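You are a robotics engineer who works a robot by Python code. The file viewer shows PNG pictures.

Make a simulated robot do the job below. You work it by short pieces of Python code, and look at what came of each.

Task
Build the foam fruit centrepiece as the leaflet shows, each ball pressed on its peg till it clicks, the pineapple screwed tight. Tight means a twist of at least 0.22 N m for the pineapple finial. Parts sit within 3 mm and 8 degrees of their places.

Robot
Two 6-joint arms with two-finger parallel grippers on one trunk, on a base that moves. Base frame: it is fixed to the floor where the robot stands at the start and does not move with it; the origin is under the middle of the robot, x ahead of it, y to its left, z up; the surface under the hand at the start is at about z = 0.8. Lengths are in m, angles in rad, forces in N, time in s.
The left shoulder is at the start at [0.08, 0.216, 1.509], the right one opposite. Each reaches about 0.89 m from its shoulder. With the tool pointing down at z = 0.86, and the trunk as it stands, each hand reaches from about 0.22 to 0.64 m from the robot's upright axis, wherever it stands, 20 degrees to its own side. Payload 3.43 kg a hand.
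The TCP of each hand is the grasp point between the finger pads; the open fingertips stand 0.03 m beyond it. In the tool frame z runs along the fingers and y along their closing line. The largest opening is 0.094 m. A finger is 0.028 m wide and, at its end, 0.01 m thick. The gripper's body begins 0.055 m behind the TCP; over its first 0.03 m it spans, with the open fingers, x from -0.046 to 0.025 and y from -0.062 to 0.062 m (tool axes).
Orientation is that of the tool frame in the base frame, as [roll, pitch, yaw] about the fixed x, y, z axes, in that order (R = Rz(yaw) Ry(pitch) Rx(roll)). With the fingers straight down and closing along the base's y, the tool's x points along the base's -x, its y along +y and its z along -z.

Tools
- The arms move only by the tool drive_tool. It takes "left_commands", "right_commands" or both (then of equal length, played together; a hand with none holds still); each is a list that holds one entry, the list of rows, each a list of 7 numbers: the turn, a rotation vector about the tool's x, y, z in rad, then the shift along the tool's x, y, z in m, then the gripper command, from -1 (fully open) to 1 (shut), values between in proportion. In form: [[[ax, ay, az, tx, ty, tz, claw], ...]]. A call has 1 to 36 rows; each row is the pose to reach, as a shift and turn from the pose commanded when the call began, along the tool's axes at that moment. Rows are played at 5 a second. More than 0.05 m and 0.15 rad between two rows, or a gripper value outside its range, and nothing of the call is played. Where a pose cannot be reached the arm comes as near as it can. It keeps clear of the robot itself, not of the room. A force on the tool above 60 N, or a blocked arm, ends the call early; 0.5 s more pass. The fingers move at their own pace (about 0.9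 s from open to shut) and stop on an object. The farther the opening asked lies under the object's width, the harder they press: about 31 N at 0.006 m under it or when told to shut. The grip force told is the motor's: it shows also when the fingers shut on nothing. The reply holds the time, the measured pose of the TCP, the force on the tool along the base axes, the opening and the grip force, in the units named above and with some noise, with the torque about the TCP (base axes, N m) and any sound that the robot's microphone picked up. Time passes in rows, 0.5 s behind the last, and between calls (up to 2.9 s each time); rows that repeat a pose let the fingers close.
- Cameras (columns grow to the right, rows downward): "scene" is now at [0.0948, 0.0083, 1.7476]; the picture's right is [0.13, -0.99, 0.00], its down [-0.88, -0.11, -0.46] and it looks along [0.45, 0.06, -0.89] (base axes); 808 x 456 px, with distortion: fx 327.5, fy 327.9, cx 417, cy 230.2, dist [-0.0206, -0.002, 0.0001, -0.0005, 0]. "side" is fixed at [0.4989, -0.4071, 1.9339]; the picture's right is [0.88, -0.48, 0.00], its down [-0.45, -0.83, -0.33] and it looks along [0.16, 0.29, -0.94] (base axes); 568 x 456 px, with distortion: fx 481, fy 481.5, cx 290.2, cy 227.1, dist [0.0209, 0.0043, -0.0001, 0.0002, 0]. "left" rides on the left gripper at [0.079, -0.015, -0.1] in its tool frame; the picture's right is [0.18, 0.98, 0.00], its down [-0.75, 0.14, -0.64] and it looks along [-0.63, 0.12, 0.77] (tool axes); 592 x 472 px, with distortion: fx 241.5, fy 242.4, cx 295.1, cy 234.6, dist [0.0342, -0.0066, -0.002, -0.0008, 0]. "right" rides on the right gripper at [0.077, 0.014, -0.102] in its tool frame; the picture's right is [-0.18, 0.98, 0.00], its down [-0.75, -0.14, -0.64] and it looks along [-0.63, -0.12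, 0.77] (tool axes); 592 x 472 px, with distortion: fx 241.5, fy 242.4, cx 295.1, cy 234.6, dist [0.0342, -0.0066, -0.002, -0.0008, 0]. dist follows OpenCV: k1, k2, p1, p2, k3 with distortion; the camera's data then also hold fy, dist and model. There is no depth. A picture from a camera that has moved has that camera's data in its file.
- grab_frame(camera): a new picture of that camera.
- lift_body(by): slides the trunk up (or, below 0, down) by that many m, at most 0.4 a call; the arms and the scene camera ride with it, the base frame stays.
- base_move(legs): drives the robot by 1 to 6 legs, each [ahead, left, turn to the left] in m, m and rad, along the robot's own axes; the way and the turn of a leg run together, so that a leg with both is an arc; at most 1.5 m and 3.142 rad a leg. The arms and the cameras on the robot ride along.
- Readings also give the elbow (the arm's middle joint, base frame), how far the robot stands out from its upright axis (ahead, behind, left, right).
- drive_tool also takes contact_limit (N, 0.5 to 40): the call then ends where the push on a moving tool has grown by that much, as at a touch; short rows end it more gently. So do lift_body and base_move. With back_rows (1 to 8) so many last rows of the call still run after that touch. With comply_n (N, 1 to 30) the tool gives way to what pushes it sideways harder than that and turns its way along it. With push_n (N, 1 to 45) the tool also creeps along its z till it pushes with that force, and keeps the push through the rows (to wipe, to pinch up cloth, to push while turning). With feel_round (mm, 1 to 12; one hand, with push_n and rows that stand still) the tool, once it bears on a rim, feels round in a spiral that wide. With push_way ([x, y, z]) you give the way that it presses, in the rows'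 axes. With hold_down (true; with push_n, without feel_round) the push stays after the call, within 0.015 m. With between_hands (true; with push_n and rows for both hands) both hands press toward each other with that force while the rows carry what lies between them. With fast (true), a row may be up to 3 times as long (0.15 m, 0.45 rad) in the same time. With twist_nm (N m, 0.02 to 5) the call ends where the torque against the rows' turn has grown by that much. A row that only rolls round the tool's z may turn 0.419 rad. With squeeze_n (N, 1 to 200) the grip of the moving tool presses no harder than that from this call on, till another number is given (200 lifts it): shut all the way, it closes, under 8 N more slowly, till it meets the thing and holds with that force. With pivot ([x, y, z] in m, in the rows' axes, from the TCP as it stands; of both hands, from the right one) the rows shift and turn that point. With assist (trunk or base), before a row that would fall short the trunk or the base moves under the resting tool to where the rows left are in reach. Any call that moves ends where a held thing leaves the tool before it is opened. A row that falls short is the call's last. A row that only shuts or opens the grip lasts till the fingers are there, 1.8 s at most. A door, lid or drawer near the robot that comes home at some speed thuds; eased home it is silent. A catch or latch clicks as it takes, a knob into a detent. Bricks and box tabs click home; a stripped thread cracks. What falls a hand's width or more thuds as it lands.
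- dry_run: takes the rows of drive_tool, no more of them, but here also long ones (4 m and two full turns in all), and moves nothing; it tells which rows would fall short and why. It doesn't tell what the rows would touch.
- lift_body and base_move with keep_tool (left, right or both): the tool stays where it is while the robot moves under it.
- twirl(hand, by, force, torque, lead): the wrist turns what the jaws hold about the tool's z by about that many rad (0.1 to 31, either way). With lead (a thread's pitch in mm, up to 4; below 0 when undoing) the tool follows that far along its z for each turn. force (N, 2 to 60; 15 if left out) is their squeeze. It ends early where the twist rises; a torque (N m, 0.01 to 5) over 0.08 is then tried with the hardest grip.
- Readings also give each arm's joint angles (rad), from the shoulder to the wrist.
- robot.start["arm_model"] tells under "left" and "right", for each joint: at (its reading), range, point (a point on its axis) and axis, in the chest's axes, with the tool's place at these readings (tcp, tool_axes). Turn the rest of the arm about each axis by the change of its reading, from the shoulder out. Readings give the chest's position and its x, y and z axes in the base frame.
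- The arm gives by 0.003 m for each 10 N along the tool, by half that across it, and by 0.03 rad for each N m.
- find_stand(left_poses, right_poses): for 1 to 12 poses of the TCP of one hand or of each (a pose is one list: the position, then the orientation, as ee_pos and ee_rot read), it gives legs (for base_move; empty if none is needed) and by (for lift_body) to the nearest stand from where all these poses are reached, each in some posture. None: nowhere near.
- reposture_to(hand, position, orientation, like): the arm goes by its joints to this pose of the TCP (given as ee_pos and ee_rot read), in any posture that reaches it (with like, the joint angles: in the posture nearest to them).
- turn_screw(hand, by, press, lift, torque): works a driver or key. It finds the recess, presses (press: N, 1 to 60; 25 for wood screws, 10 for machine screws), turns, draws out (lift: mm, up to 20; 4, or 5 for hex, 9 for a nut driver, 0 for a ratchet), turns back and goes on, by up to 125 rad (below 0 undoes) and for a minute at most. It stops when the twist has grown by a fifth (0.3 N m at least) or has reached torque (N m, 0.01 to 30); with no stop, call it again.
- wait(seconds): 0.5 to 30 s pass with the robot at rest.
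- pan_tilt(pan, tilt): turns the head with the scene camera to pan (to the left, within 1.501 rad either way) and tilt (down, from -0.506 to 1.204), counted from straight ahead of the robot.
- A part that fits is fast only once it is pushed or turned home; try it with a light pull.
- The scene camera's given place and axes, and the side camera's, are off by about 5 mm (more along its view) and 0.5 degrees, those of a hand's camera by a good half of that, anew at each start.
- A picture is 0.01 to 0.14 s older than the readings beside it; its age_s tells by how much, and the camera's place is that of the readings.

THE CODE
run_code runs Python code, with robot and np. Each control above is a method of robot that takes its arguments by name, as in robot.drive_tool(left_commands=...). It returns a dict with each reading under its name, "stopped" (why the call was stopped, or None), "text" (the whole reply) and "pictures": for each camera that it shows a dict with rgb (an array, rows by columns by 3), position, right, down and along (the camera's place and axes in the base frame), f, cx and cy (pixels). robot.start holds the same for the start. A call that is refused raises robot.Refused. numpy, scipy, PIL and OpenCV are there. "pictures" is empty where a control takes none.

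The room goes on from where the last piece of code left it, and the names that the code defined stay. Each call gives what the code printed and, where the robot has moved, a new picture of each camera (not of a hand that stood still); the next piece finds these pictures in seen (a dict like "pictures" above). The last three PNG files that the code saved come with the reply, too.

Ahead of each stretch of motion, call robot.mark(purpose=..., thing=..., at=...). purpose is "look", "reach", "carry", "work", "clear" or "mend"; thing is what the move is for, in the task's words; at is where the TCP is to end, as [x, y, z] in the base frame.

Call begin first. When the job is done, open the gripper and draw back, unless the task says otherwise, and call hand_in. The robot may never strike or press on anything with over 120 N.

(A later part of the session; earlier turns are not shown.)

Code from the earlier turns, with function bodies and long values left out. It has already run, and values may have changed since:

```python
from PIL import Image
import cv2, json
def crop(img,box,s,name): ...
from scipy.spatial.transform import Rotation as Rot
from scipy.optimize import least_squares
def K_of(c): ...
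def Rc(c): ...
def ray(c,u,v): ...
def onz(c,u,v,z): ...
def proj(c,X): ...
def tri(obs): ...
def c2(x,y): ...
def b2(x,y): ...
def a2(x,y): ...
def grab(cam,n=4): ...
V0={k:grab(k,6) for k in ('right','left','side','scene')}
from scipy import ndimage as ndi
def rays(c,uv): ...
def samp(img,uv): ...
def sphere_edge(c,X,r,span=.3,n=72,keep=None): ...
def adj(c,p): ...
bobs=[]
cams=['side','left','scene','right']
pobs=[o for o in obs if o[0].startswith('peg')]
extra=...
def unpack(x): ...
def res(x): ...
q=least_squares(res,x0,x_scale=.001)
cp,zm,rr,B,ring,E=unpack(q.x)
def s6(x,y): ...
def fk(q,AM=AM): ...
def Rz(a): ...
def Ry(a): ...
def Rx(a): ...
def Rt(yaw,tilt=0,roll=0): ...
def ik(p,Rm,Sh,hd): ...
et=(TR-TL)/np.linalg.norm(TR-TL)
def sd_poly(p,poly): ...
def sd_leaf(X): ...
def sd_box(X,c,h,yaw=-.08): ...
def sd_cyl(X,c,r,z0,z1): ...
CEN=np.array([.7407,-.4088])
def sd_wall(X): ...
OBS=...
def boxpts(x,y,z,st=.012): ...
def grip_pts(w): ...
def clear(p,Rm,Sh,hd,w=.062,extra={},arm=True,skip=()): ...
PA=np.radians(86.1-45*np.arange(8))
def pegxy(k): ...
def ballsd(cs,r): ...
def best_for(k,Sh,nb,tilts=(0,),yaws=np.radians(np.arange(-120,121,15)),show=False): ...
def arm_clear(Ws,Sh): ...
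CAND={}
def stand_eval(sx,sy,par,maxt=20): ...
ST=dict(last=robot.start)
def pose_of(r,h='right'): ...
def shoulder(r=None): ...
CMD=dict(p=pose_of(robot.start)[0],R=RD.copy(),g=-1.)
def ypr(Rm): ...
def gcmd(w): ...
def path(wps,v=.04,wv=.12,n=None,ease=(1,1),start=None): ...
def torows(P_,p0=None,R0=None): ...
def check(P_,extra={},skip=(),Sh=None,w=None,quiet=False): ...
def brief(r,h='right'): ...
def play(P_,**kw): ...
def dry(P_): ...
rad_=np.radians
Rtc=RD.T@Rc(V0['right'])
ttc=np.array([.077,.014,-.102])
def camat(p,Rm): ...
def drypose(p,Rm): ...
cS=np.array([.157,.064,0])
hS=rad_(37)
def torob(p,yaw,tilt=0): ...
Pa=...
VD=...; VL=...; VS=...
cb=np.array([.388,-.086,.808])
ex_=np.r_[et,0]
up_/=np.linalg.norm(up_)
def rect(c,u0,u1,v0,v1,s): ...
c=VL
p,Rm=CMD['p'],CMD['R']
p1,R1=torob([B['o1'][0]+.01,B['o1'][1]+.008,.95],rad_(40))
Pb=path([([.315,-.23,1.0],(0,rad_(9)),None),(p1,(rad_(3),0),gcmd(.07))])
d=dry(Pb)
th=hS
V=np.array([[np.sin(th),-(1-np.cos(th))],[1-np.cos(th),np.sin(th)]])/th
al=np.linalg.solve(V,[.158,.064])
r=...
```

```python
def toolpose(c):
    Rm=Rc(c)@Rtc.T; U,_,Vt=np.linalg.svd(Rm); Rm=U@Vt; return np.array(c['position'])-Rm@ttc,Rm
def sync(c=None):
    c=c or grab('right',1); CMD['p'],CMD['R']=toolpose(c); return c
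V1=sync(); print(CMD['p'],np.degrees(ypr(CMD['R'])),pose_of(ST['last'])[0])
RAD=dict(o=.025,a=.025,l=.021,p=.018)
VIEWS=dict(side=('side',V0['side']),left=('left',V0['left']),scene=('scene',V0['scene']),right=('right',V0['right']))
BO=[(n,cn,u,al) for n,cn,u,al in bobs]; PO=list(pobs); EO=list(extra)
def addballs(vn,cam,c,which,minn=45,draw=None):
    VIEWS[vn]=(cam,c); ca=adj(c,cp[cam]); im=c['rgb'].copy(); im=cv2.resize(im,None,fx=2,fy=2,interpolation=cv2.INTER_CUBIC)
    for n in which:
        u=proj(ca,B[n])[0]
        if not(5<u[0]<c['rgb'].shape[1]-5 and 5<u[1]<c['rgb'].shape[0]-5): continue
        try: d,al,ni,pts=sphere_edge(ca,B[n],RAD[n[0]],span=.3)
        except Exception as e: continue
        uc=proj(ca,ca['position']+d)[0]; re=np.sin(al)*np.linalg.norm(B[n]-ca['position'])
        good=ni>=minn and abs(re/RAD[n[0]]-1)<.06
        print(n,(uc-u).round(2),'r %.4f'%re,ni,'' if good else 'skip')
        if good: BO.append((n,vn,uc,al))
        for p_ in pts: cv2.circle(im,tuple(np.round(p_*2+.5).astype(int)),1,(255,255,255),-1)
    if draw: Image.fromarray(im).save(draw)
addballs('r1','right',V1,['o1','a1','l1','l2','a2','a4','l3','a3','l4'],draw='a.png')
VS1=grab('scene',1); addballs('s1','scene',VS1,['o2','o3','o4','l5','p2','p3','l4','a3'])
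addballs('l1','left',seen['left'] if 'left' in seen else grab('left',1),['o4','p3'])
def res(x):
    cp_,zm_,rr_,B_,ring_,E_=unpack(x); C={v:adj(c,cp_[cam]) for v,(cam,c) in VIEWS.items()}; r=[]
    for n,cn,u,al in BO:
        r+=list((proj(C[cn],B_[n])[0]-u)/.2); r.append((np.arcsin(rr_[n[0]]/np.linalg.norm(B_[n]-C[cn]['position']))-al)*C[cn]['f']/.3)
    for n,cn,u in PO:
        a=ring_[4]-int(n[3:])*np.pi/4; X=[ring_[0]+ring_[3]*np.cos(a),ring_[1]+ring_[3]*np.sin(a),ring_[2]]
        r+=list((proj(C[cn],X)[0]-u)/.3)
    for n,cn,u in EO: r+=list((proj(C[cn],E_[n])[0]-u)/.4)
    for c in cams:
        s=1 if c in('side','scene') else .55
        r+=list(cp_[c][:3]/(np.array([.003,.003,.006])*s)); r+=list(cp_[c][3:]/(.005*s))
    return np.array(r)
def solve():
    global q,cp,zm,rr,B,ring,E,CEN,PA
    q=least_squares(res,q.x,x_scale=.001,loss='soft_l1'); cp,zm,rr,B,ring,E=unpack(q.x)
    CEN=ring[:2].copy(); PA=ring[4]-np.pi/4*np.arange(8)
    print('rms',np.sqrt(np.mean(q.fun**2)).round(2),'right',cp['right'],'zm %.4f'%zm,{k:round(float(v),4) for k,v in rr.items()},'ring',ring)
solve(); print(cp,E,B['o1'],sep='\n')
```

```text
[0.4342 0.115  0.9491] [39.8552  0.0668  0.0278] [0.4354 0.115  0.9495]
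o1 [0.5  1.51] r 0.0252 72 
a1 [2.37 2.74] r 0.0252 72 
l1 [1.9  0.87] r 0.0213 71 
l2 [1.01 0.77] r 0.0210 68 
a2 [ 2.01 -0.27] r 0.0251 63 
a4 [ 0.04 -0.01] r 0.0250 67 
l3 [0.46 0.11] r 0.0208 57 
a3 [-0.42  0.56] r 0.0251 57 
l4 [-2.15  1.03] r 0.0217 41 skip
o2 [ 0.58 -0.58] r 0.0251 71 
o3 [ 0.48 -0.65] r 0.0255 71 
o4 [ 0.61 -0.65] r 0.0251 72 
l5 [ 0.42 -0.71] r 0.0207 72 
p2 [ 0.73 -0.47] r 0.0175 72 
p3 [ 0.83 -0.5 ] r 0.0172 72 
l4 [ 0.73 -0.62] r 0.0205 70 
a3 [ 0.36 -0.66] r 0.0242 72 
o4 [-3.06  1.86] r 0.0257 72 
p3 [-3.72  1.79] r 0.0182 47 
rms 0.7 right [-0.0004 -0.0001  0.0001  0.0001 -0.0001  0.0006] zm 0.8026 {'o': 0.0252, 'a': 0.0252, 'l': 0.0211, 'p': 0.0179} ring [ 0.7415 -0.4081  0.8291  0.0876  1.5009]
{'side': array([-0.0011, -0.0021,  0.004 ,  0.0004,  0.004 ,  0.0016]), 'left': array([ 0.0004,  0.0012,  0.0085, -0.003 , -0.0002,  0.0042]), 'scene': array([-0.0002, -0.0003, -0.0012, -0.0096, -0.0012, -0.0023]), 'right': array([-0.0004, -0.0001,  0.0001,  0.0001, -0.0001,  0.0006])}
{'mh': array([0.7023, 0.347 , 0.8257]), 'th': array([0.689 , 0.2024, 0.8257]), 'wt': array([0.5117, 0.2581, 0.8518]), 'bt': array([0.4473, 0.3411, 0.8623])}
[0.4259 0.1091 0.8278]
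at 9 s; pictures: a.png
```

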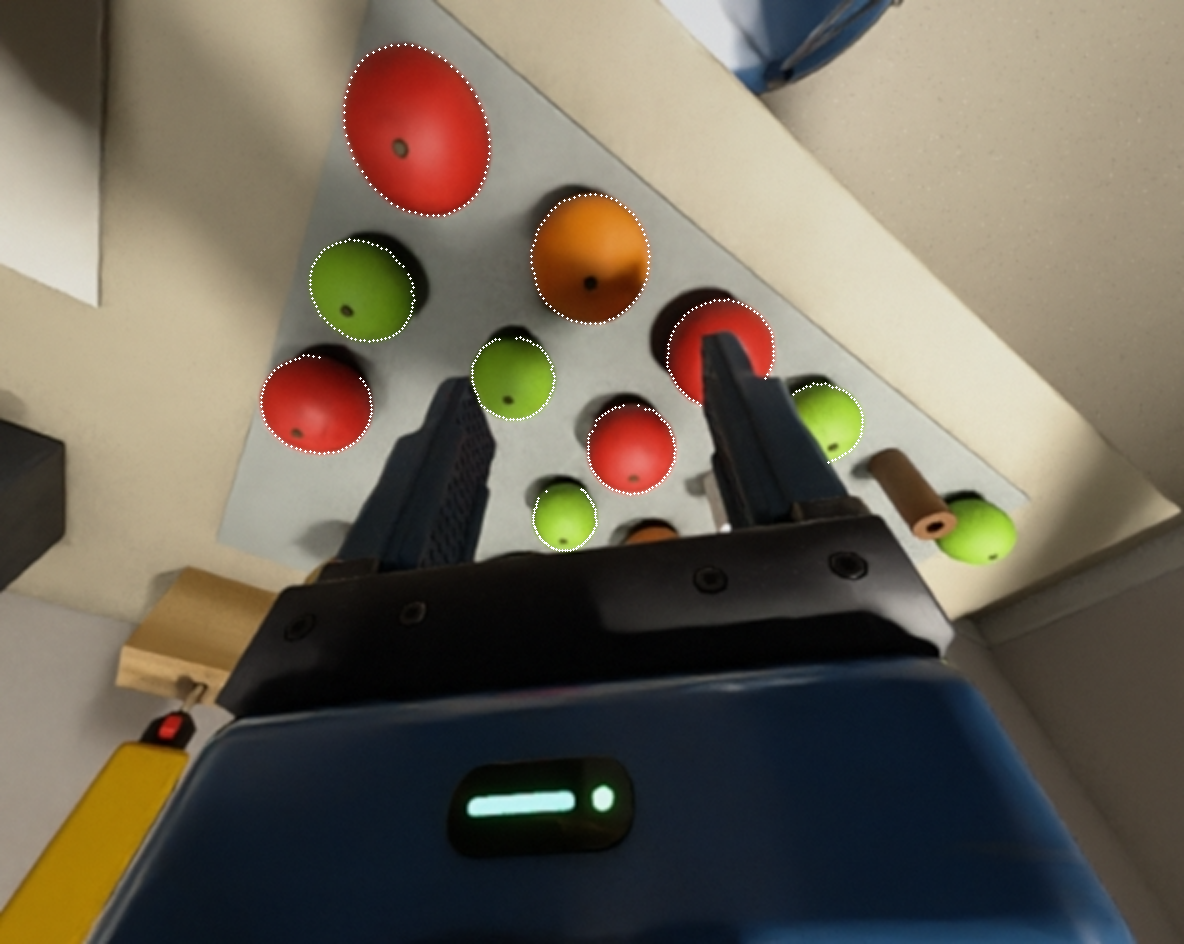

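```python
ONMAT=set(B)
def matobs(ex=()):
    o={}
    for t in 'oalp':
        cs=[B[n] for n in ONMAT if n[0]==t and n not in ex and n in B]
        if cs: o['m'+t]=ballsd(cs,RAD[t])
    for n,(r_,) in dict(mh=(.075,),th=(.055,)).items():
        if n in PARTS and n not in ex: o[n]=(lambda X,n=n,r_=r_:np.minimum(sd_cyl(X,E[n],r_,.8,E[n][2]),sd_cyl(X,E[n],r_-.018,.8,E[n][2]+.016)))
    for n in ('wt','bt'):
        if n in PARTS and n not in ex: o[n]=(lambda X,n=n:sd_cyl(X,E[n],.012,.8,E[n][2]))
    if 'pine' in PARTS and 'pine' not in ex: o['pine']=lambda X:sd_cyl(X,np.array([.683,.059]),.024,.8,.92)
    o['table']=lambda X:X[:,2]-.803
    return o
PARTS={'mh','th','wt','bt','pine'}
CMD['g']=gcmd(.07)
g=B['o1']+[0,0,.016]
Pc=path([(g+[0,0,.05],rad_(40),None),(g,rad_(40),None)],v=.035)
check(Pc,matobs(['o1']))
robot.mark(purpose='reach',thing='orange ball',at=g.tolist())
r=play(Pc+[(g,Pc[-1][1],1.)],squeeze_n=20)
Vg=grab('right',1); print(toolpose(Vg)[0]-g); crop(Vg['rgb'],(150,100,450,320),4,'a.png')
```

```text
6 rows; clear {'ma': 0.017, 'ml': 0.017, 'table': 0.011} reach 0.495 q min [-0.51 -0.47  0.    1.75 -0.   -1.61  0.44] max [-0.49 -0.42  0.    2.08  0.   -1.32  0.46]
t 11.4 stop: None | p [0.4263 0.109  0.8474] ypr [39.9  0.1  0.3] F [-2.3, 1.8, -0.2] T [0.07, 0.08, 0.01] open 0.0499 18.2 chest z 1.5083
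   >> right joints allow a turn about the tool's z of: [2.443, -3.316]
[-0.0008 -0.0003  0.0021]
at 11 s; pictures: scene, right, side, a.png
```

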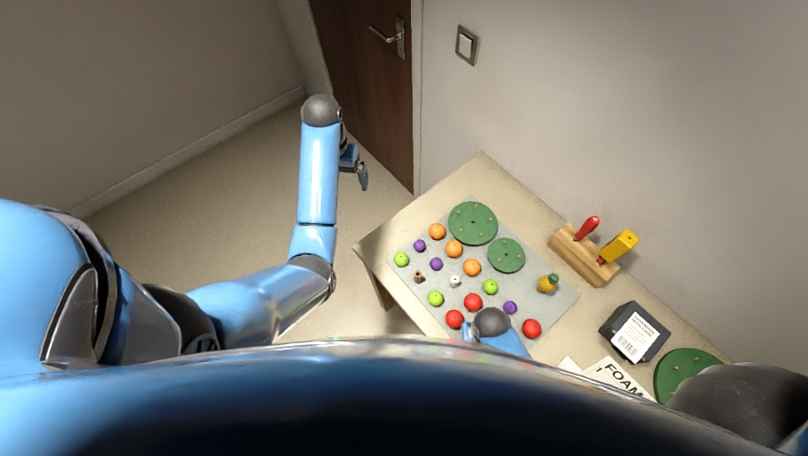

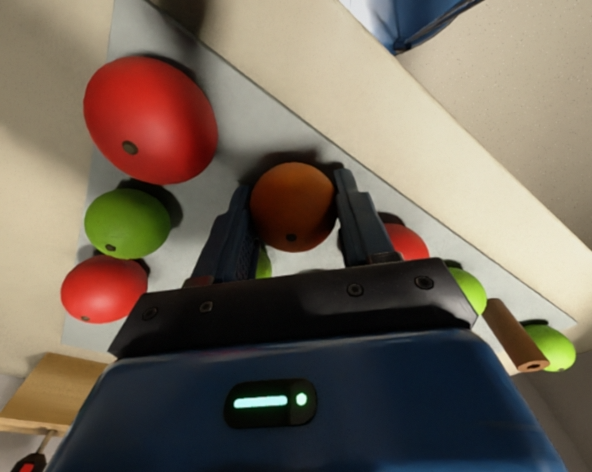

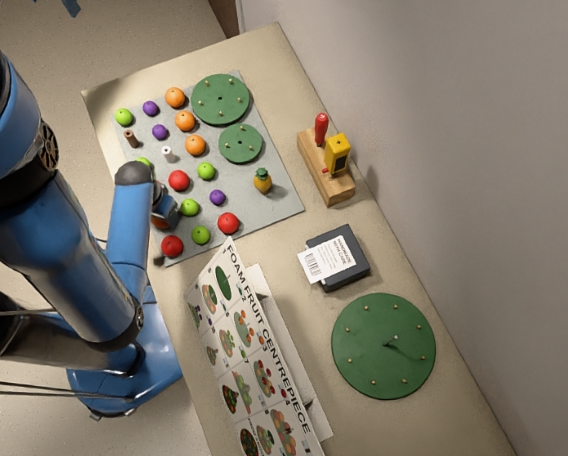

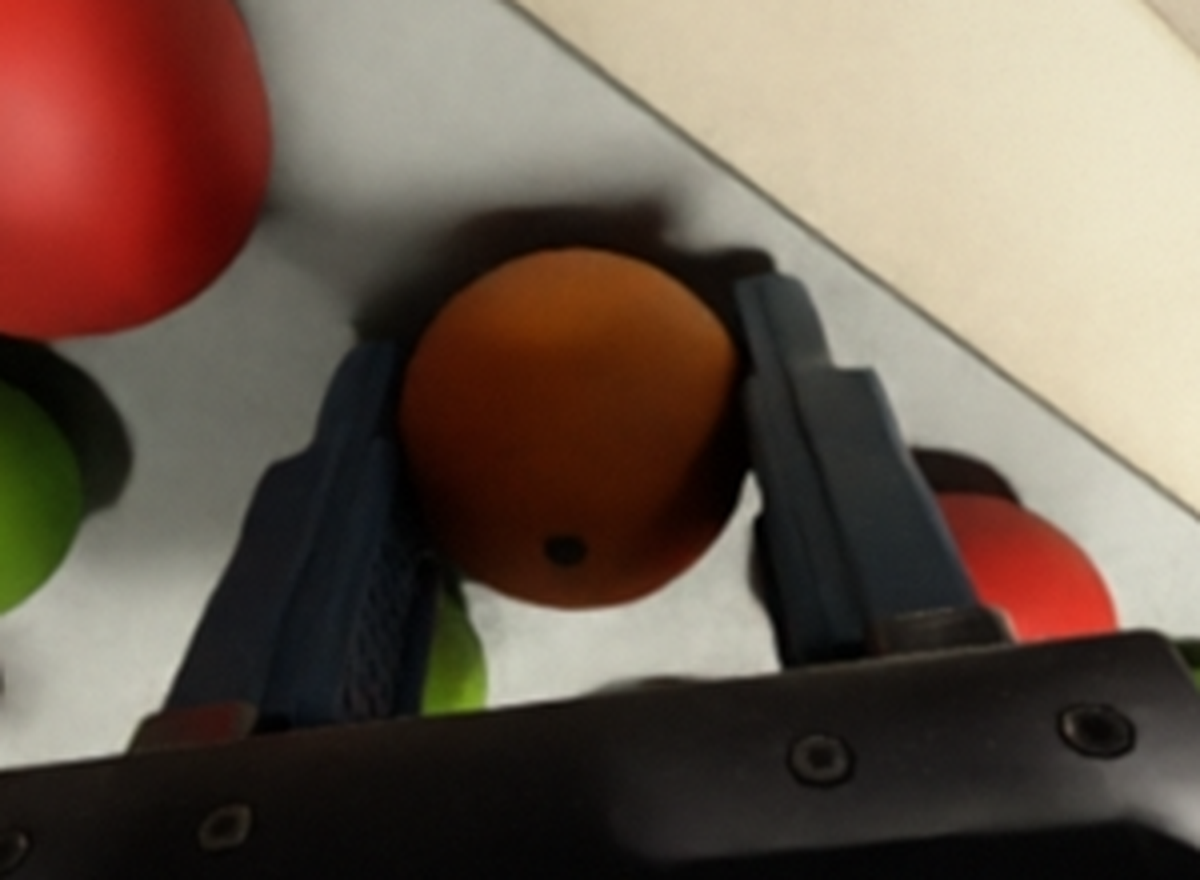

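```python
def toolcam(c):
    t=dict(c); t['position']=ttc.copy(); t['right'],t['down'],t['along']=Rtc.T; return adj(t,cp['right'])
def ball_fit(c,X,r,span=.18,n=120,iters=4):
    o=np.array(c['position']); d=X-o; dist=np.linalg.norm(d); d=d/dist; al=np.arcsin(r/dist); img=c['rgb'].astype(float)
    for it in range(iters):
        e1=np.cross(d,c['down']); e1/=np.linalg.norm(e1); e2=np.cross(d,e1)
        ph=np.arange(n)*2*np.pi/n; sp=span*(1,.6,.4,.4)[it]
        s=np.linspace(1-sp,1+sp,61)*al
        dirs=np.cos(s)[None,:,None]*d+np.sin(s)[None,:,None]*(np.cos(ph)[:,None,None]*e1+np.sin(ph)[:,None,None]*e2)
        uv=proj(c,(o+dirs).reshape(-1,3)).reshape(n,61,2); col=samp(img,uv)
        step=2*sp*al*c['f']/60
        g=np.linalg.norm(ndi.gaussian_filter1d(col,.6/step,axis=1,order=1),axis=2)/step
        k=np.argmax(g[:,2:-2],1)+2; i=np.arange(n); gg=g[i,k]
        den=(g[i,k-1]-2*g[i,k]+g[i,k+1]); off=np.clip(.5*(g[i,k-1]-g[i,k+1])/np.where(abs(den)<1e-9,1e-9,den),-.5,.5)
        pts=uv[i,k]+off[:,None]*(uv[i,k+1]-uv[i,k-1])/2
        ok=(gg>4)&(k>2)&(k<58); pts=pts[ok]; rr_=rays(c,pts)
        def f(p):
            dd=d+p[0]*e1+p[1]*e2; dd/=np.linalg.norm(dd); return (np.arccos(np.clip(rr_@dd,-1,1))-p[2])*c['f']
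        qq=least_squares(f,[0,0,al],loss='cauchy',f_scale=.25)
        d=d+qq.x[0]*e1+qq.x[1]*e2; d/=np.linalg.norm(d); al=qq.x[2]
    inl=np.abs(qq.fun)<.6
    return d,al,pts,inl
def spot(c,u,rad=7,dark=True):
    x,y=int(round(u[0])),int(round(u[1])); im=c['rgb'][y-rad:y+rad+1,x-rad:x+rad+1].astype(float)
    yy,xx=np.mgrid[-rad:rad+1,-rad:rad+1]; chn=im/(im.sum(2,keepdims=True)+20)
    dv=np.linalg.norm(chn-np.median(chn.reshape(-1,3),0),axis=2); w=np.clip(dv-.5*dv.max(),0,None)
    return np.array([x+(w*xx).sum()/w.sum(),y+(w*yy).sum()/w.sum()])
def held(c,r,z0=.016,draw=None):
    t=toolcam(c); d,al,pts,inl=ball_fit(t,np.array([0,0,z0]),r)
    X=t['position']+d*r/np.sin(al); Xz=t['position']+d*(z0-t['position'][2])/d[2]
    u=spot(t,proj(t,X-[0,0,r])[0]); o,dd=ray(t,*u); b=(X-o)@dd; h=b*b-((X-o)@(X-o)-r*r); ax=(o+dd*(b-np.sqrt(max(h,0)))-X)/r
    print('held',(X*1000).round(1),'at z0',(Xz*1000).round(1),'inl',inl.sum(),'stem lean deg',np.degrees(ax[:2]).round(1))
    if draw:
        im=cv2.resize((255*(c['rgb']/255.)**.7).astype(np.uint8),None,fx=4,fy=4,interpolation=cv2.INTER_CUBIC)
        for p_,k in zip(pts,inl): cv2.circle(im,tuple(np.round(p_*4+1.5).astype(int)),2,(0,255,255) if k else (255,0,0),-1)
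        cv2.circle(im,tuple(np.round(u*4+1.5).astype(int)),2,(0,255,0),-1)
        Image.fromarray(im[400:1200,700:1700]).save(draw)
    return X,Xz,ax
H=held(Vg,.025,B['o1'][2]*-1+toolpose(Vg)[0][2],'a.png')
addballs('r2','right',Vg,['a1','l1','a2']); solve(); print(B['o1'])
H=held(Vg,.025,B['o1'][2]*-1+toolpose(Vg)[0][2])
pt_,Rt_=toolpose(Vg); print('ball world',pt_+Rt_@H[0],pt_+Rt_@H[1])
S_,hd_=shoulder()
for k in range(8):
    C=CAND[k,k%2]; C=C[C[:,1]==0]; print(k,round(np.degrees(PA[k])),[(int(a[0]),int(a[2]*1000)) for a in C])
```

```text
held [ 1.5 -1.5 13.7] at z0 [-1.4 -2.1 18.1] inl 94 stem lean deg [-0.3 -3. ]
a1 [0.08 0.89] r 0.0258 71 
l1 [0.69 0.75] r 0.0216 48 
a2 [1.  0.1] r 0.0257 49 
rms 0.74 right [-0.0009 -0.0006 -0.0002 -0.0037  0.0007  0.0006] zm 0.8026 {'o': 0.0253, 'a': 0.0253, 'l': 0.0213, 'p': 0.018} ring [ 0.7425 -0.4085  0.8297  0.0877  1.501 ]
[0.4264 0.109  0.8279]
held [ 1.6 -1.9 13.5] at z0 [-1.3 -2.5 18. ] inl 94 stem lean deg [-0. -3.]
ball world [0.425  0.1064 0.8324] [0.4277 0.1078 0.8279]
0 86 [(-130, 40), (-120, 40), (-110, 40), (-100, 40), (-90, 40), (-80, 40), (-70, 40), (-60, 40), (-50, 40), (-40, 40), (-30, 36), (-20, 35), (-10, 37), (0, 37), (10, 35), (20, 36), (30, 39), (40, 40), (50, 40), (60, 40), (70, 26), (120, 20), (130, 40)]
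1 41 [(-70, 30), (-60, 40), (-50, 40), (-40, 40), (-30, 35), (-20, 16), (110, 30), (120, 40), (130, 33)]
2 -4 [(-100, 20), (-90, 20), (-80, 15), (-50, 17), (-40, 19), (-30, 18), (-20, 19), (30, 19), (40, 17), (70, 15), (80, 20), (90, 20), (100, 15)]
3 -49 [(-120, 27), (-110, 16), (20, 30), (30, 40), (40, 40), (50, 40), (60, 35), (70, 16)]
4 -94 [(-130, 40), (-120, 40), (-110, 26), (-60, 20), (-50, 40), (-40, 40), (-30, 40), (-20, 40), (-10, 40), (0, 40), (10, 40), (20, 40), (30, 40), (40, 40), (50, 40), (60, 40), (70, 40), (80, 40), (90, 40), (100, 40), (110, 40), (120, 40), (130, 40)]
5 -139 [(-70, 30), (-60, 40), (-50, 40), (-40, 40), (-30, 35), (-20, 16), (110, 30), (120, 40), (130, 40)]
6 -184 [(-130, 40), (-120, 40), (-110, 40), (-100, 40), (-90, 40), (-80, 40), (-70, 40), (-60, 40), (-50, 40), (-40, 40), (-30, 30), (-20, 23), (-10, 18), (0, 15), (10, 15), (20, 17), (30, 22), (40, 29), (50, 38), (60, 40), (70, 40), (80, 40), (90, 40), (100, 40), (110, 40), (120, 40), (130, 40)]
7 -229 [(-130, 40), (-120, 35), (-110, 16), (20, 30), (30, 40), (40, 40), (50, 40), (60, 35), (70, 16)]
at 11 s; pictures: a.png
```

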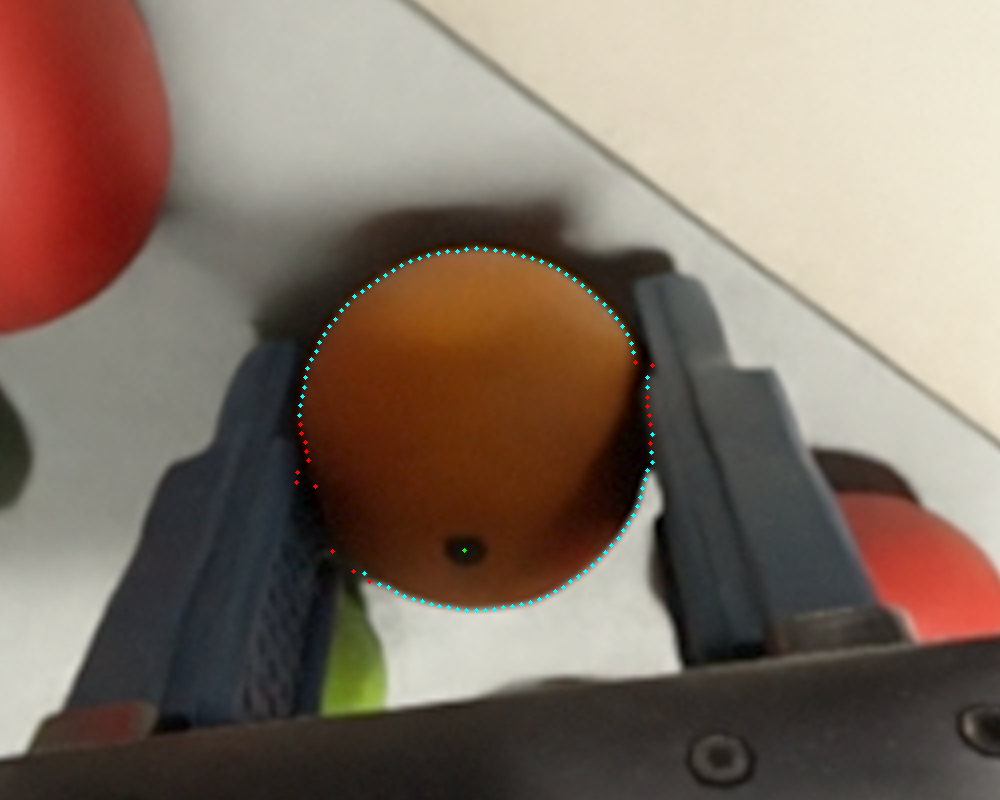

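```python
def check(P_,extra={},skip=(),Sh=None,w=None,quiet=False,load=None):
    S_,hd=shoulder(); S_=S_ if Sh is None else Sh; m={}; qs=[];Ds=[]
    for i,(p,Rm,g) in enumerate(P_):
        o,qq,Dd=clear(p,Rm,S_,hd,w=w or max(.0,(1-g)/2*.094),extra=extra,skip=skip); qs.append(qq);Ds.append(Dd)
        if load is not None:
            Lp=np.atleast_2d(load); X=p+Lp[:,:3]@Rm.T
            for n,f in {**OBS,**extra}.items():
                if n not in skip and n!='table': o['L_'+n]=(f(X)-Lp[:,3]).min()
        for a,b in o.items():
            if b<m.get(a,(9,))[0]: m[a]=(round(float(b),3),i)
    qs=np.array(qs)
    if not quiet: print(len(P_),'rows; clear',{a:b for a,b in m.items() if b[0]<.045},'reach %.3f'%max(Ds),'q1 %.2f q4 %.2f q6 %.2f q7 %.2f..%.2f'%(abs(qs[:,0]).max(),qs[:,3].max(),qs[:,5].min(),qs[:,6].min(),qs[:,6].max()))
    return m,qs,max(Ds)
ONMAT.discard('o1')
hv=np.r_[pegxy(0),.925]; p0=CMD['p']
Pd=path([(p0+[0,0,.045],rad_(40),None),([.49,.085,.955],rad_(30),None),([.60,.01,.99],rad_(10),None),([.695,-.11,.99],rad_(-15),None),([.74,-.27,.965],rad_(-36),None),(hv,rad_(-40),None)],v=.045)
check(Pd,matobs(),w=.05,load=[0,0,.016,.025]); d=dry(Pd)
```

```text
18 rows; clear {'rod': (0.043, 17), 'printer': (0.036, 16), 'ma': (0.021, 0), 'ml': (0.02, 0), 'table': (0.024, 0), 'L_ma': (0.029, 0), 'L_ml': (0.029, 0)} reach 0.607 q1 1.23 q4 2.14 q6 -1.85 q7 0.09..0.46
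dry: every row is in reach
at 11 s; pictures: scene, side
```

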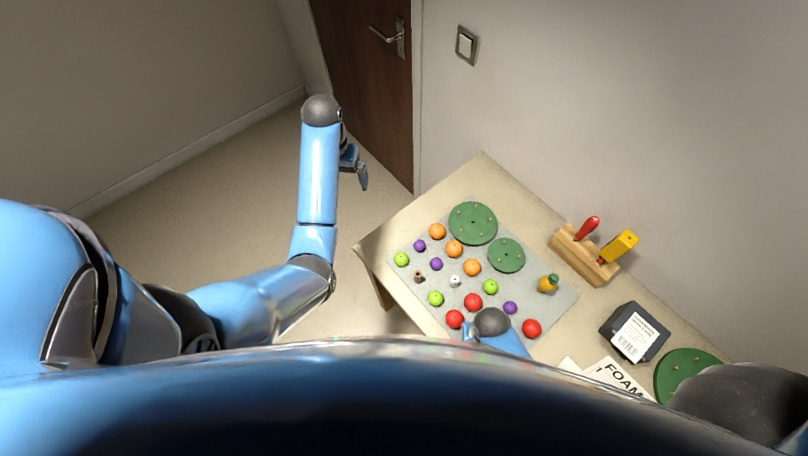

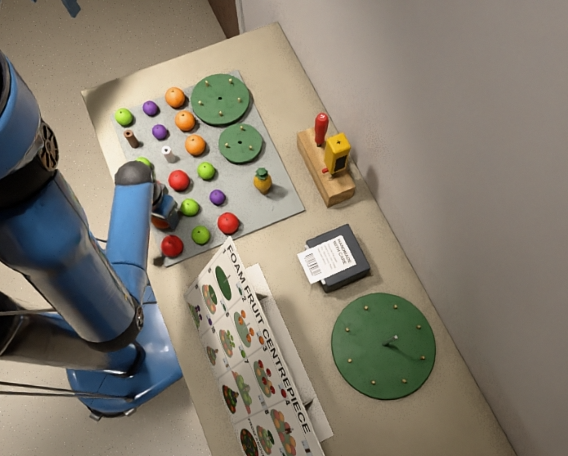

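```python
robot.mark(purpose='carry',thing='orange ball',at=[*pegxy(0),.855])
r=play(Pd); Vh=grab('right',1); print(toolpose(Vh)[0]-CMD['p'])
H=held(Vh,.0255,.016,'a.png')
def pegs3(k,z=None): return np.r_[pegxy(k),ring[2] if z is None else z]
def overlay(c,cam,pts,box,s,name,gam=.7):
    ca=adj(c,cp[cam]) if cam else c; im=cv2.resize((255*(c['rgb']/255.)**gam).astype(np.uint8),None,fx=s,fy=s,interpolation=cv2.INTER_CUBIC)
    for u in proj(ca,pts):
        if np.abs(u).max()<2000: cv2.drawMarker(im,tuple(np.round((u+.5)*s-.5).astype(int)),(255,0,255),cv2.MARKER_CROSS,9,1)
    Image.fromarray(im[box[1]*s:box[3]*s,box[0]*s:box[2]*s]).save(name)
overlay(Vh,'right',[pegs3(k) for k in range(8)]+[[*CEN,.943],[*CEN,.813]],(50,60,400,300),4,'b.png')
```

```text
t 15.4 stop: None | p [ 0.7512 -0.3199  0.9248] ypr [-40.1  -0.1  -0.1] F [-0.2, 0.7, 0.1] T [-0.01, 0.0, 0.02] open 0.0499 17.8 chest z 1.5082
   >> right joints allow a turn about the tool's z of: [2.793, -2.967]
[ 0.0003  0.0009 -0.0008]
held [ 0.1 -2.2 15.5] at z0 [-0.2 -2.3 16. ] inl 91 stem lean deg [ 1.  -3.7]
at 15 s; pictures: scene, right, side, a.png, b.png
```

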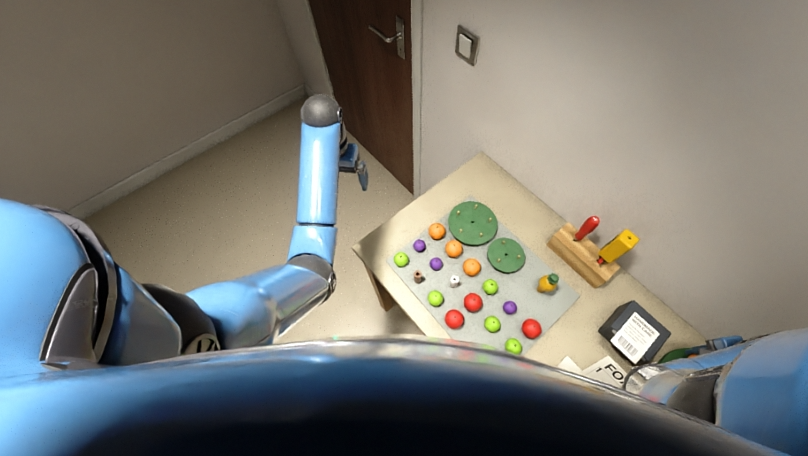

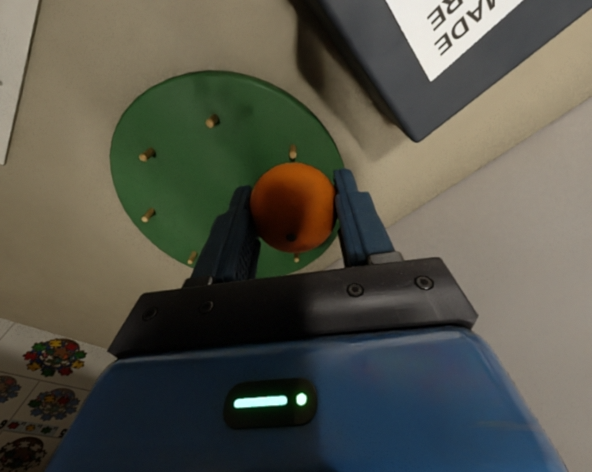

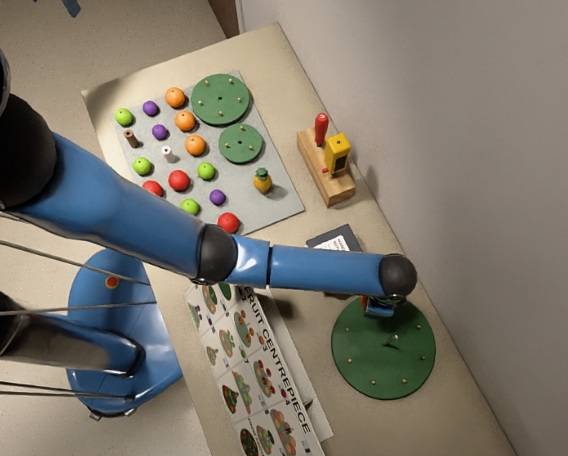

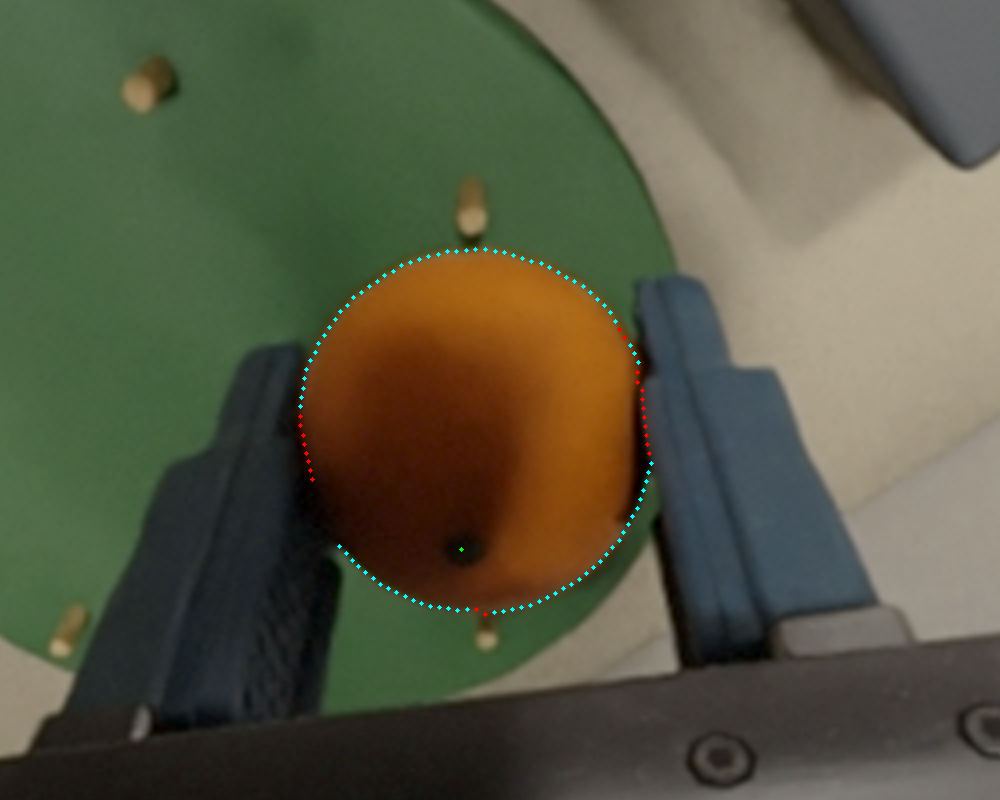

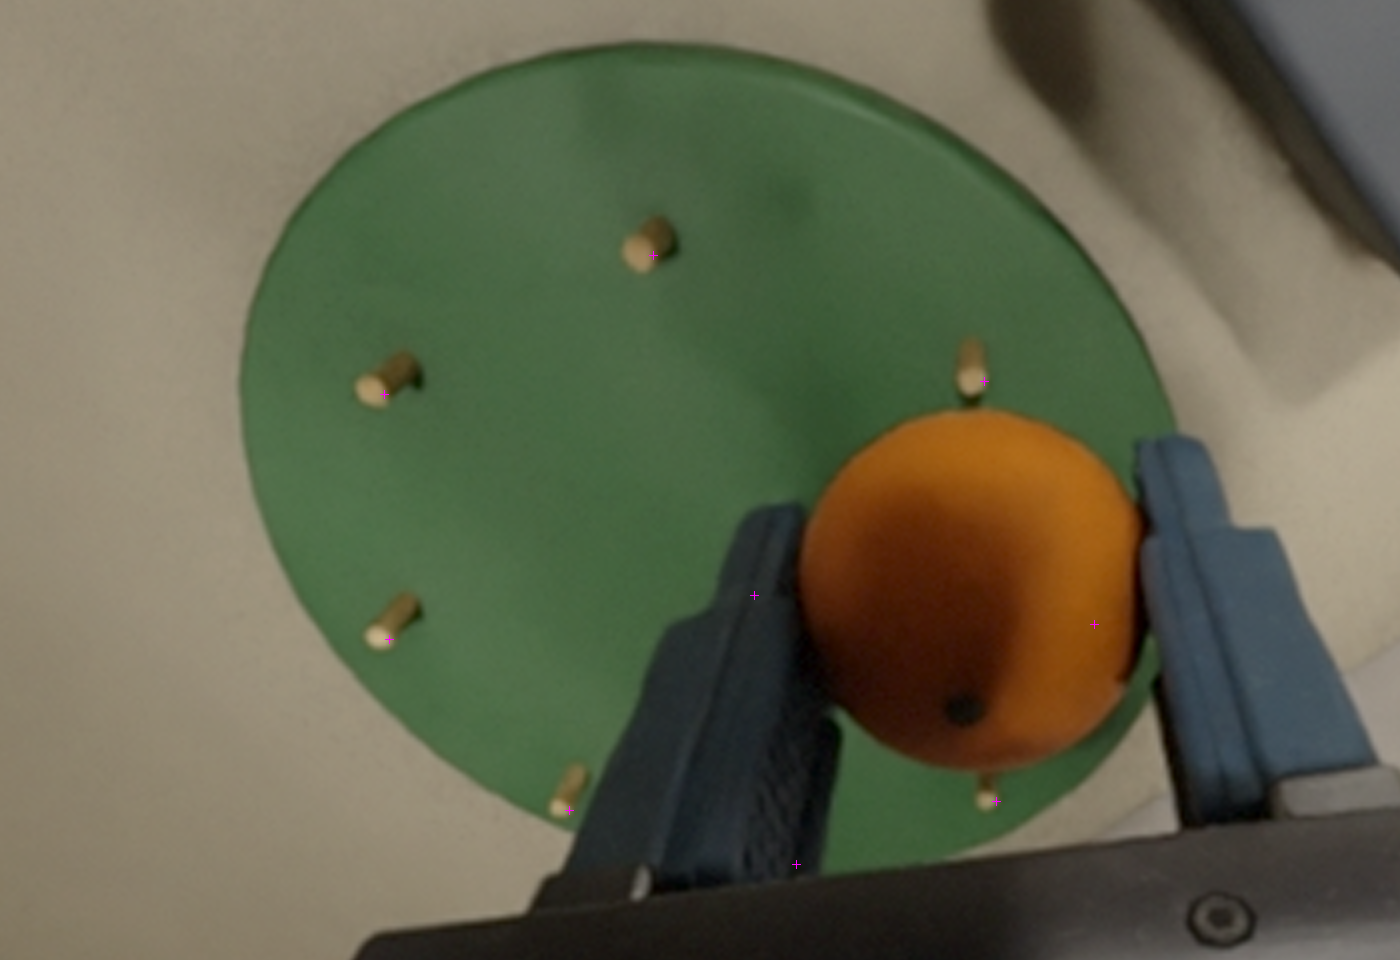

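```python
def pegtop(c,u,rad=6):
    x,y=int(round(u[0])),int(round(u[1])); s=6
    im=cv2.resize(c['rgb'][y-rad-2:y+rad+3,x-rad-2:x+rad+3].astype(np.float32),None,fx=s,fy=s,interpolation=cv2.INTER_CUBIC)
    v=im[...,0]+.5*im[...,2]; yy,xx=np.mgrid[:v.shape[0],:v.shape[1]]; cc=(v.shape[0]-1)/2
    vv=np.where(np.hypot(xx-cc,yy-cc)<rad*s,v,0); k=np.unravel_index(vv.argmax(),v.shape); med=np.median(v); th_=med+.72*(v[k]-med)
    lab,_=ndi.label(v>th_); m=lab==lab[k]
    return np.array([x+(xx[m].mean()-cc)/s,y+(yy[m].mean()-cc)/s]),v[k]-med,m.sum()/s/s
def addpegs(vn,c,ks,cam='right',shift=(0,0)):
    VIEWS[vn]=(cam,c); ca=adj(c,cp[cam])
    for k in ks:
        u=proj(ca,pegs3(k))[0]; w,con,ar=pegtop(c,u+shift); print(k,(w-u).round(2),round(con),round(ar,1)); PO.append((f'peg{k}',vn,w))
addpegs('r3',Vh,[0,7,6,5,4,2],shift=(-2.5,-.5))
HO=[]
def addheld(c,t):
    tc=toolcam(c); d,al,pts,inl=ball_fit(tc,np.array([0,0,.016]),rr[t]); HO.append((t,proj(tc,tc['position']+d)[0],al))
addheld(Vh,'o')
PAR=dict(q=None)
def solve():
    global cp,zm,rr,B,ring,E,CEN,PA,EB,VP
    hv_=[v for v,(cam,c) in VIEWS.items() if cam in('right','left')]
    old=PAR.get('VP',{}); n0=len(q.x)
    x0=np.r_[PAR['x'] if 'x' in PAR else np.r_[q.x,np.zeros(7)],np.concatenate([old.get(v,np.zeros(6)) for v in hv_])]
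    def f(x):
        cp_,zm_,rr_,B_,ring_,E_=unpack(x); eb=dict(zip(cams,x[n0:n0+4])); so=x[n0+4:n0+7]; vp={v:x[n0+7+6*i:n0+13+6*i] for i,v in enumerate(hv_)}
        C={}
        for v,(cam,c) in VIEWS.items():
            c=adj(c,cp_[cam]+vp.get(v,0))
            if v not in ('side','left','scene','right') and cam!='side':
                M=Rz(so[2]); c['position']=M@(c['position']-cS)+cS+np.r_[so[:2],0]
                for k in('right','down','along'): c[k]=M@c[k]
            C[v]=c
        # the first stand's views are the ones allowed to shift
        r=[]
        for n,cn,u,al in BO:
            r+=list((proj(C[cn],B_[n])[0]-u)/.2); r.append(((np.arcsin(rr_[n[0]]/np.linalg.norm(B_[n]-C[cn]['position']))-al)*C[cn]['f']+eb[VIEWS[cn][0]])/.15)
        for n,cn,u in PO:
            a=ring_[4]-int(n[3:])*np.pi/4; X=[ring_[0]+ring_[3]*np.cos(a),ring_[1]+ring_[3]*np.sin(a),ring_[2]]
            r+=list((proj(C[cn],X)[0]-u)/.3)
        for n,cn,u in EO: r+=list((proj(C[cn],E_[n])[0]-u)/.4)
        t=dict(V0['right']); t['position']=ttc.copy(); t['right'],t['down'],t['along']=Rtc.T; t=adj(t,cp_['right'])
        for ty,u,al in HO:
            o,d=ray(t,*u); r.append((o+d*rr_[ty]/np.sin(al))[1]/.0002)
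        for c in cams:
            s=1 if c in('side','scene') else .55
            r+=list(cp_[c][:3]/(np.array([.003,.003,.006])*s)); r+=list(cp_[c][3:]/(.005*s))
        r+=list(x[n0:n0+4]/.25); r+=list(so/np.array([1e-5,1e-5,1e-5]) if not PAR.get('free') else so/np.array([.003,.003,.004]))
        for v in hv_: r+=list(vp[v]/np.array([.0004]*3+[.0012]*3))
        return np.array(r)
    s=least_squares(f,x0,x_scale=.001,loss='soft_l1',max_nfev=12); PAR['x']=s.x[:n0+7]; VP=PAR['VP']={v:s.x[n0+7+6*i:n0+13+6*i] for i,v in enumerate(hv_)}
    cp,zm,rr,B,ring,E=unpack(s.x); CEN=ring[:2].copy(); PA=ring[4]-np.pi/4*np.arange(8); EB=s.x[n0:n0+4]
    print('cost %.1f'%s.cost,'right',cp['right'],'zm %.4f'%zm,{k:round(float(v),4) for k,v in rr.items()},'ring',ring,'eb',EB.round(2),'stand',s.x[n0+4:n0+7])
import time; t0=time.time()
PAR['free']=True; solve(); print(VP,time.time()-t0)
PAR['free']=False; PAR['x'][-3:]=0; solve(); print(VP,cp)
```

```text
0 [-2.95 -0.29] 114 23.0
7 [-3.66  0.25] 94 27.7
6 [-3.15 -0.63] 116 24.6
5 [-2.5  -0.53] 165 13.0
4 [-2.54 -0.73] 125 7.3
2 [-2.21 -0.28] 119 7.0
cost 74.3 right [ 0.0012 -0.0015 -0.0002 -0.0046 -0.0017  0.0002] zm 0.8029 {'o': 0.0253, 'a': 0.0253, 'l': 0.0212, 'p': 0.0179} ring [ 0.7424 -0.408   0.8294  0.0878  1.5004] eb [-0.  0. -0.  0.] stand [ 0.001  -0.0008  0.0012]
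{'left': array([-0.0002,  0.0001, -0.0002, -0.    , -0.0009, -0.0004]), 'right': array([-0.0001,  0.0001, -0.    , -0.0002, -0.0008, -0.0001]), 'r1': array([-0.0001,  0.0001, -0.    ,  0.0001,  0.0001, -0.0002]), 'l1': array([ 0.0003, -0.    ,  0.0002, -0.0003,  0.0008,  0.0006]), 'r2': array([-0.0005,  0.0001,  0.0003, -0.0007, -0.0011,  0.0002]), 'r3': array([-0.    , -0.0002, -0.0001,  0.0002, -0.    , -0.    ])} 13.083548545837402
cost 76.8 right [ 0.0013 -0.0012  0.0001 -0.0043 -0.0021 -0.0003] zm 0.8028 {'o': 0.0253, 'a': 0.0253, 'l': 0.0212, 'p': 0.0179} ring [ 0.7416 -0.408   0.83    0.0876  1.5   ] eb [-0.  0. -0.  0.] stand [ 0. -0. -0.]
{'left': array([-0.0001,  0.0001, -0.0002,  0.0002, -0.0009, -0.0004]), 'right': array([-0.0002, -0.0002, -0.0001,  0.0004, -0.0011,  0.0002]), 'r1': array([-0.0005,  0.0001, -0.0001,  0.0001, -0.0002, -0.0005]), 'l1': array([ 0.0003,  0.    ,  0.0002, -0.0005,  0.0009,  0.0005]), 'r2': array([-0.0009,  0.0001,  0.0003, -0.0008, -0.0014,  0.0002]), 'r3': array([ 0.0003,  0.    ,  0.    , -0.0003,  0.0006, -0.0002])} {'side': array([-0.0013, -0.0027,  0.0026,  0.0003,  0.004 ,  0.0011]), 'left': array([ 0.0018,  0.0016,  0.0075, -0.0032, -0.0001,  0.0028]), 'scene': array([-0.0006, -0.    , -0.0016, -0.0092, -0.0015, -0.0027]), 'right': array([ 0.0013, -0.0012,  0.0001, -0.0043, -0.0021, -0.0003])}
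at 15 s; pictures: none, as the robot has not moved
```

```python
_ls=least_squares
import inspect
def least_squares(f,x0,**kw):
    if kw.get('max_nfev')==12:
        xs=np.full(len(x0),.001); n0=len(q.x); xs[n0:n0+4]=.3; kw['x_scale']=xs; kw['max_nfev']=10
    return _ls(f,x0,**kw)
solve(); print(VP,cp,E)
H=held(Vh,rr['o'],.016)
ch=adj(Vh,cp['right']); pt_,Rt_=toolpose(Vh)
for n,cn,u in PO:
    if cn=='r3': print(n,(onz(ch,*u,ring[2])-pegs3(int(n[3:])))*1000)
print('ball world',pt_+Rt_@H[0],'peg',pegs3(0))
# peg foot -> base top height
for k,u in ((0,(50+971/4-.5,60+349/4-.5)),(6,(50+405/4-.5,60+366/4-.5)),(5,(50+406/4-.5,60+606/4-.5))):
    o,d=ray(ch,*u); t=((pegxy(k)-o[:2])@d[:2])/(d[:2]@d[:2]); print(k,o+t*d)
```

```text
cost 46.0 right [ 0.0013 -0.0007 -0.0024 -0.0029 -0.0013 -0.0005] zm 0.8044 {'o': 0.0257, 'a': 0.0257, 'l': 0.0216, 'p': 0.0183} ring [ 0.7402 -0.4066  0.8322  0.0875  1.5007] eb [-0.37 -0.16 -0.36 -0.22] stand [-0.  0.  0.]
{'left': array([-0.0002,  0.0001, -0.0002,  0.    , -0.0013, -0.0004]), 'right': array([-0.0001, -0.0001, -0.    ,  0.0002, -0.0003,  0.0003]), 'r1': array([-0.    ,  0.0002, -0.    ,  0.0001,  0.0004, -0.0004]), 'l1': array([ 0.0004, -0.    ,  0.0002, -0.0003,  0.0014,  0.0009]), 'r2': array([-0.0003,  0.    ,  0.0002, -0.0007, -0.0013,  0.0002]), 'r3': array([-0.    , -0.0001, -0.0001, -0.0001,  0.    , -0.0003])} {'side': array([-0.0016, -0.0036,  0.003 , -0.0002,  0.0027,  0.0001]), 'left': array([ 0.0023,  0.0015,  0.0055, -0.0018,  0.0002,  0.0018]), 'scene': array([-0.0007,  0.0012, -0.0002, -0.0088, -0.002 , -0.003 ]), 'right': array([ 0.0013, -0.0007, -0.0024, -0.0029, -0.0013, -0.0005])} {'mh': array([0.6998, 0.3476, 0.8279]), 'th': array([0.6868, 0.2031, 0.8282]), 'wt': array([0.5094, 0.2586, 0.854 ]), 'bt': array([0.4448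, 0.3417, 0.8642])}
held [ 0.7 -0.1 14.9] at z0 [-0.  -0.3 16. ] inl 91 stem lean deg [ 0.9 -3.6]
peg0 [ 0.2996 -0.4842  0.    ]
peg7 [ 0.5871 -1.0184  0.    ]
peg6 [ 0.5838 -0.0365  0.    ]
peg5 [0.5437 0.3824 0.    ]
peg4 [-0.3581  0.7948  0.    ]
peg2 [-0.4039  0.1185  0.    ]
ball world [ 0.7483 -0.3194  0.9093] peg [ 0.7464 -0.3189  0.8322]
0 [ 0.7459 -0.3192  0.8164]
6 [ 0.6532 -0.4007  0.8174]
5 [ 0.6744 -0.4644  0.8176]
at 15 s; pictures: none, as the robot has not moved
```

```python
def lean_world(c,X,r):
    d,al,pts,inl=ball_fit(c,X,r); Xc=c['position']+d*r/np.sin(al)
    u=spot(c,proj(c,Xc+[0,0,r])[0],rad=6); o,dd=ray(c,*u); b=(Xc-o)@dd; h=b*b-((Xc-o)@(Xc-o)-r*r); return Xc,(o+dd*(b-np.sqrt(max(h,0)))-Xc)/r
for n in ('o1','a1','l1','l2'):
    Xc,ax=lean_world(adj(V1,cp['right']),B[n],rr[n[0]]); print(n,((Xc-B[n])*1000).round(1),np.degrees(ax[:2]@Rt(rad_(40))[:2,:2]).round(1))
def upright(yaw,ax,gain=1.):
    R0=Rt(yaw); a=R0@ax; a=a/np.linalg.norm(a); w=np.cross(a,[0,0,1]); return Rot.from_rotvec(w*gain).as_matrix()@R0
def line(p0,R0,p1,R1,n,g):
    w=Rot.from_matrix(R1@R0.T).as_rotvec(); return [(p0+(p1-p0)*t,Rot.from_rotvec(w*t).as_matrix()@R0,g) for t in np.arange(1,n+1)/n]
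Rp=upright(rad_(-40),H[2]); hb=H[0]; tgt=pegxy(0)+[.0003,-.0005]
err=pt_-CMD['p']; print('err',err,np.degrees(ypr(Rp)))
at=lambda z:np.r_[tgt,z]-Rp@hb-np.r_[err[:2],0]
robot.mark(purpose='carry',thing='orange ball',at=at(.842).tolist())
Pe=path([(at(.866),ypr(Rp),None)],v=.02)
r=play(Pe); print(toolpose(grab('right',1))[0]+Rp@hb)
robot.mark(purpose='work',thing='orange ball',at=at(.842).tolist())
r=play(line(CMD['p'],Rp,at(.838),Rp,9,1.),contact_limit=6)
Vp=grab('right',1); pp,RR=toolpose(Vp); print('ball',pp+RR@hb); H2=held(Vp,rr['o'],.016,'a.png')
```

```text
o1 [ 0.1  0.1 -0.8] [0.3 0. ]
a1 [ 0. -0. -1.] [-0.3 -0.7]
l1 [-0.5  0.1  0.3] [0.  1.1]
l2 [-1.6 -0.3  1.4] [-0.2 -0.4]
err [ 0.0003  0.0009 -0.0008] [-40.0296  -0.9374  -3.6202]
t 16.8 stop: None | p [ 0.7474 -0.3202  0.8804] ypr [-40.   -0.6  -3.2] F [-0.2, 0.2, -0.4] T [0.0, 0.0, 0.0] open 0.0499 18.4 chest z 1.5082
   >> right joints allow a turn about the tool's z of: [2.793, -3.142]
[ 0.7471 -0.3203  0.8662]
t 19.4 stop: stopped in row 9 (right hand): the force on the tool changed by as much as was asked; the commanded pose now lies on the row's line, as far along as the tool got | p [ 0.7491 -0.3197  0.8553] ypr [-40.1  -0.5  -3.2] F [-0.3, -0.1, 1.3] T [0.08, -0.09, -0.05] open 0.0499 18.5 chest z 1.5087
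   >> right joints allow a turn about the tool's z of: [2.793, -3.142] | heard: snap | stopped in row 9 (right hand): the force on the tool changed by as much as was asked; the commanded pose now lies on the row's line, as far along as the tool got
ball [ 0.7455 -0.3208  0.8401]
held [ 0.7 -0.  14.7] at z0 [-0.1 -0.2 16. ] inl 88 stem lean deg [ 0.6 -2.3]
at 19 s; pictures: scene, right, side, a.png
```

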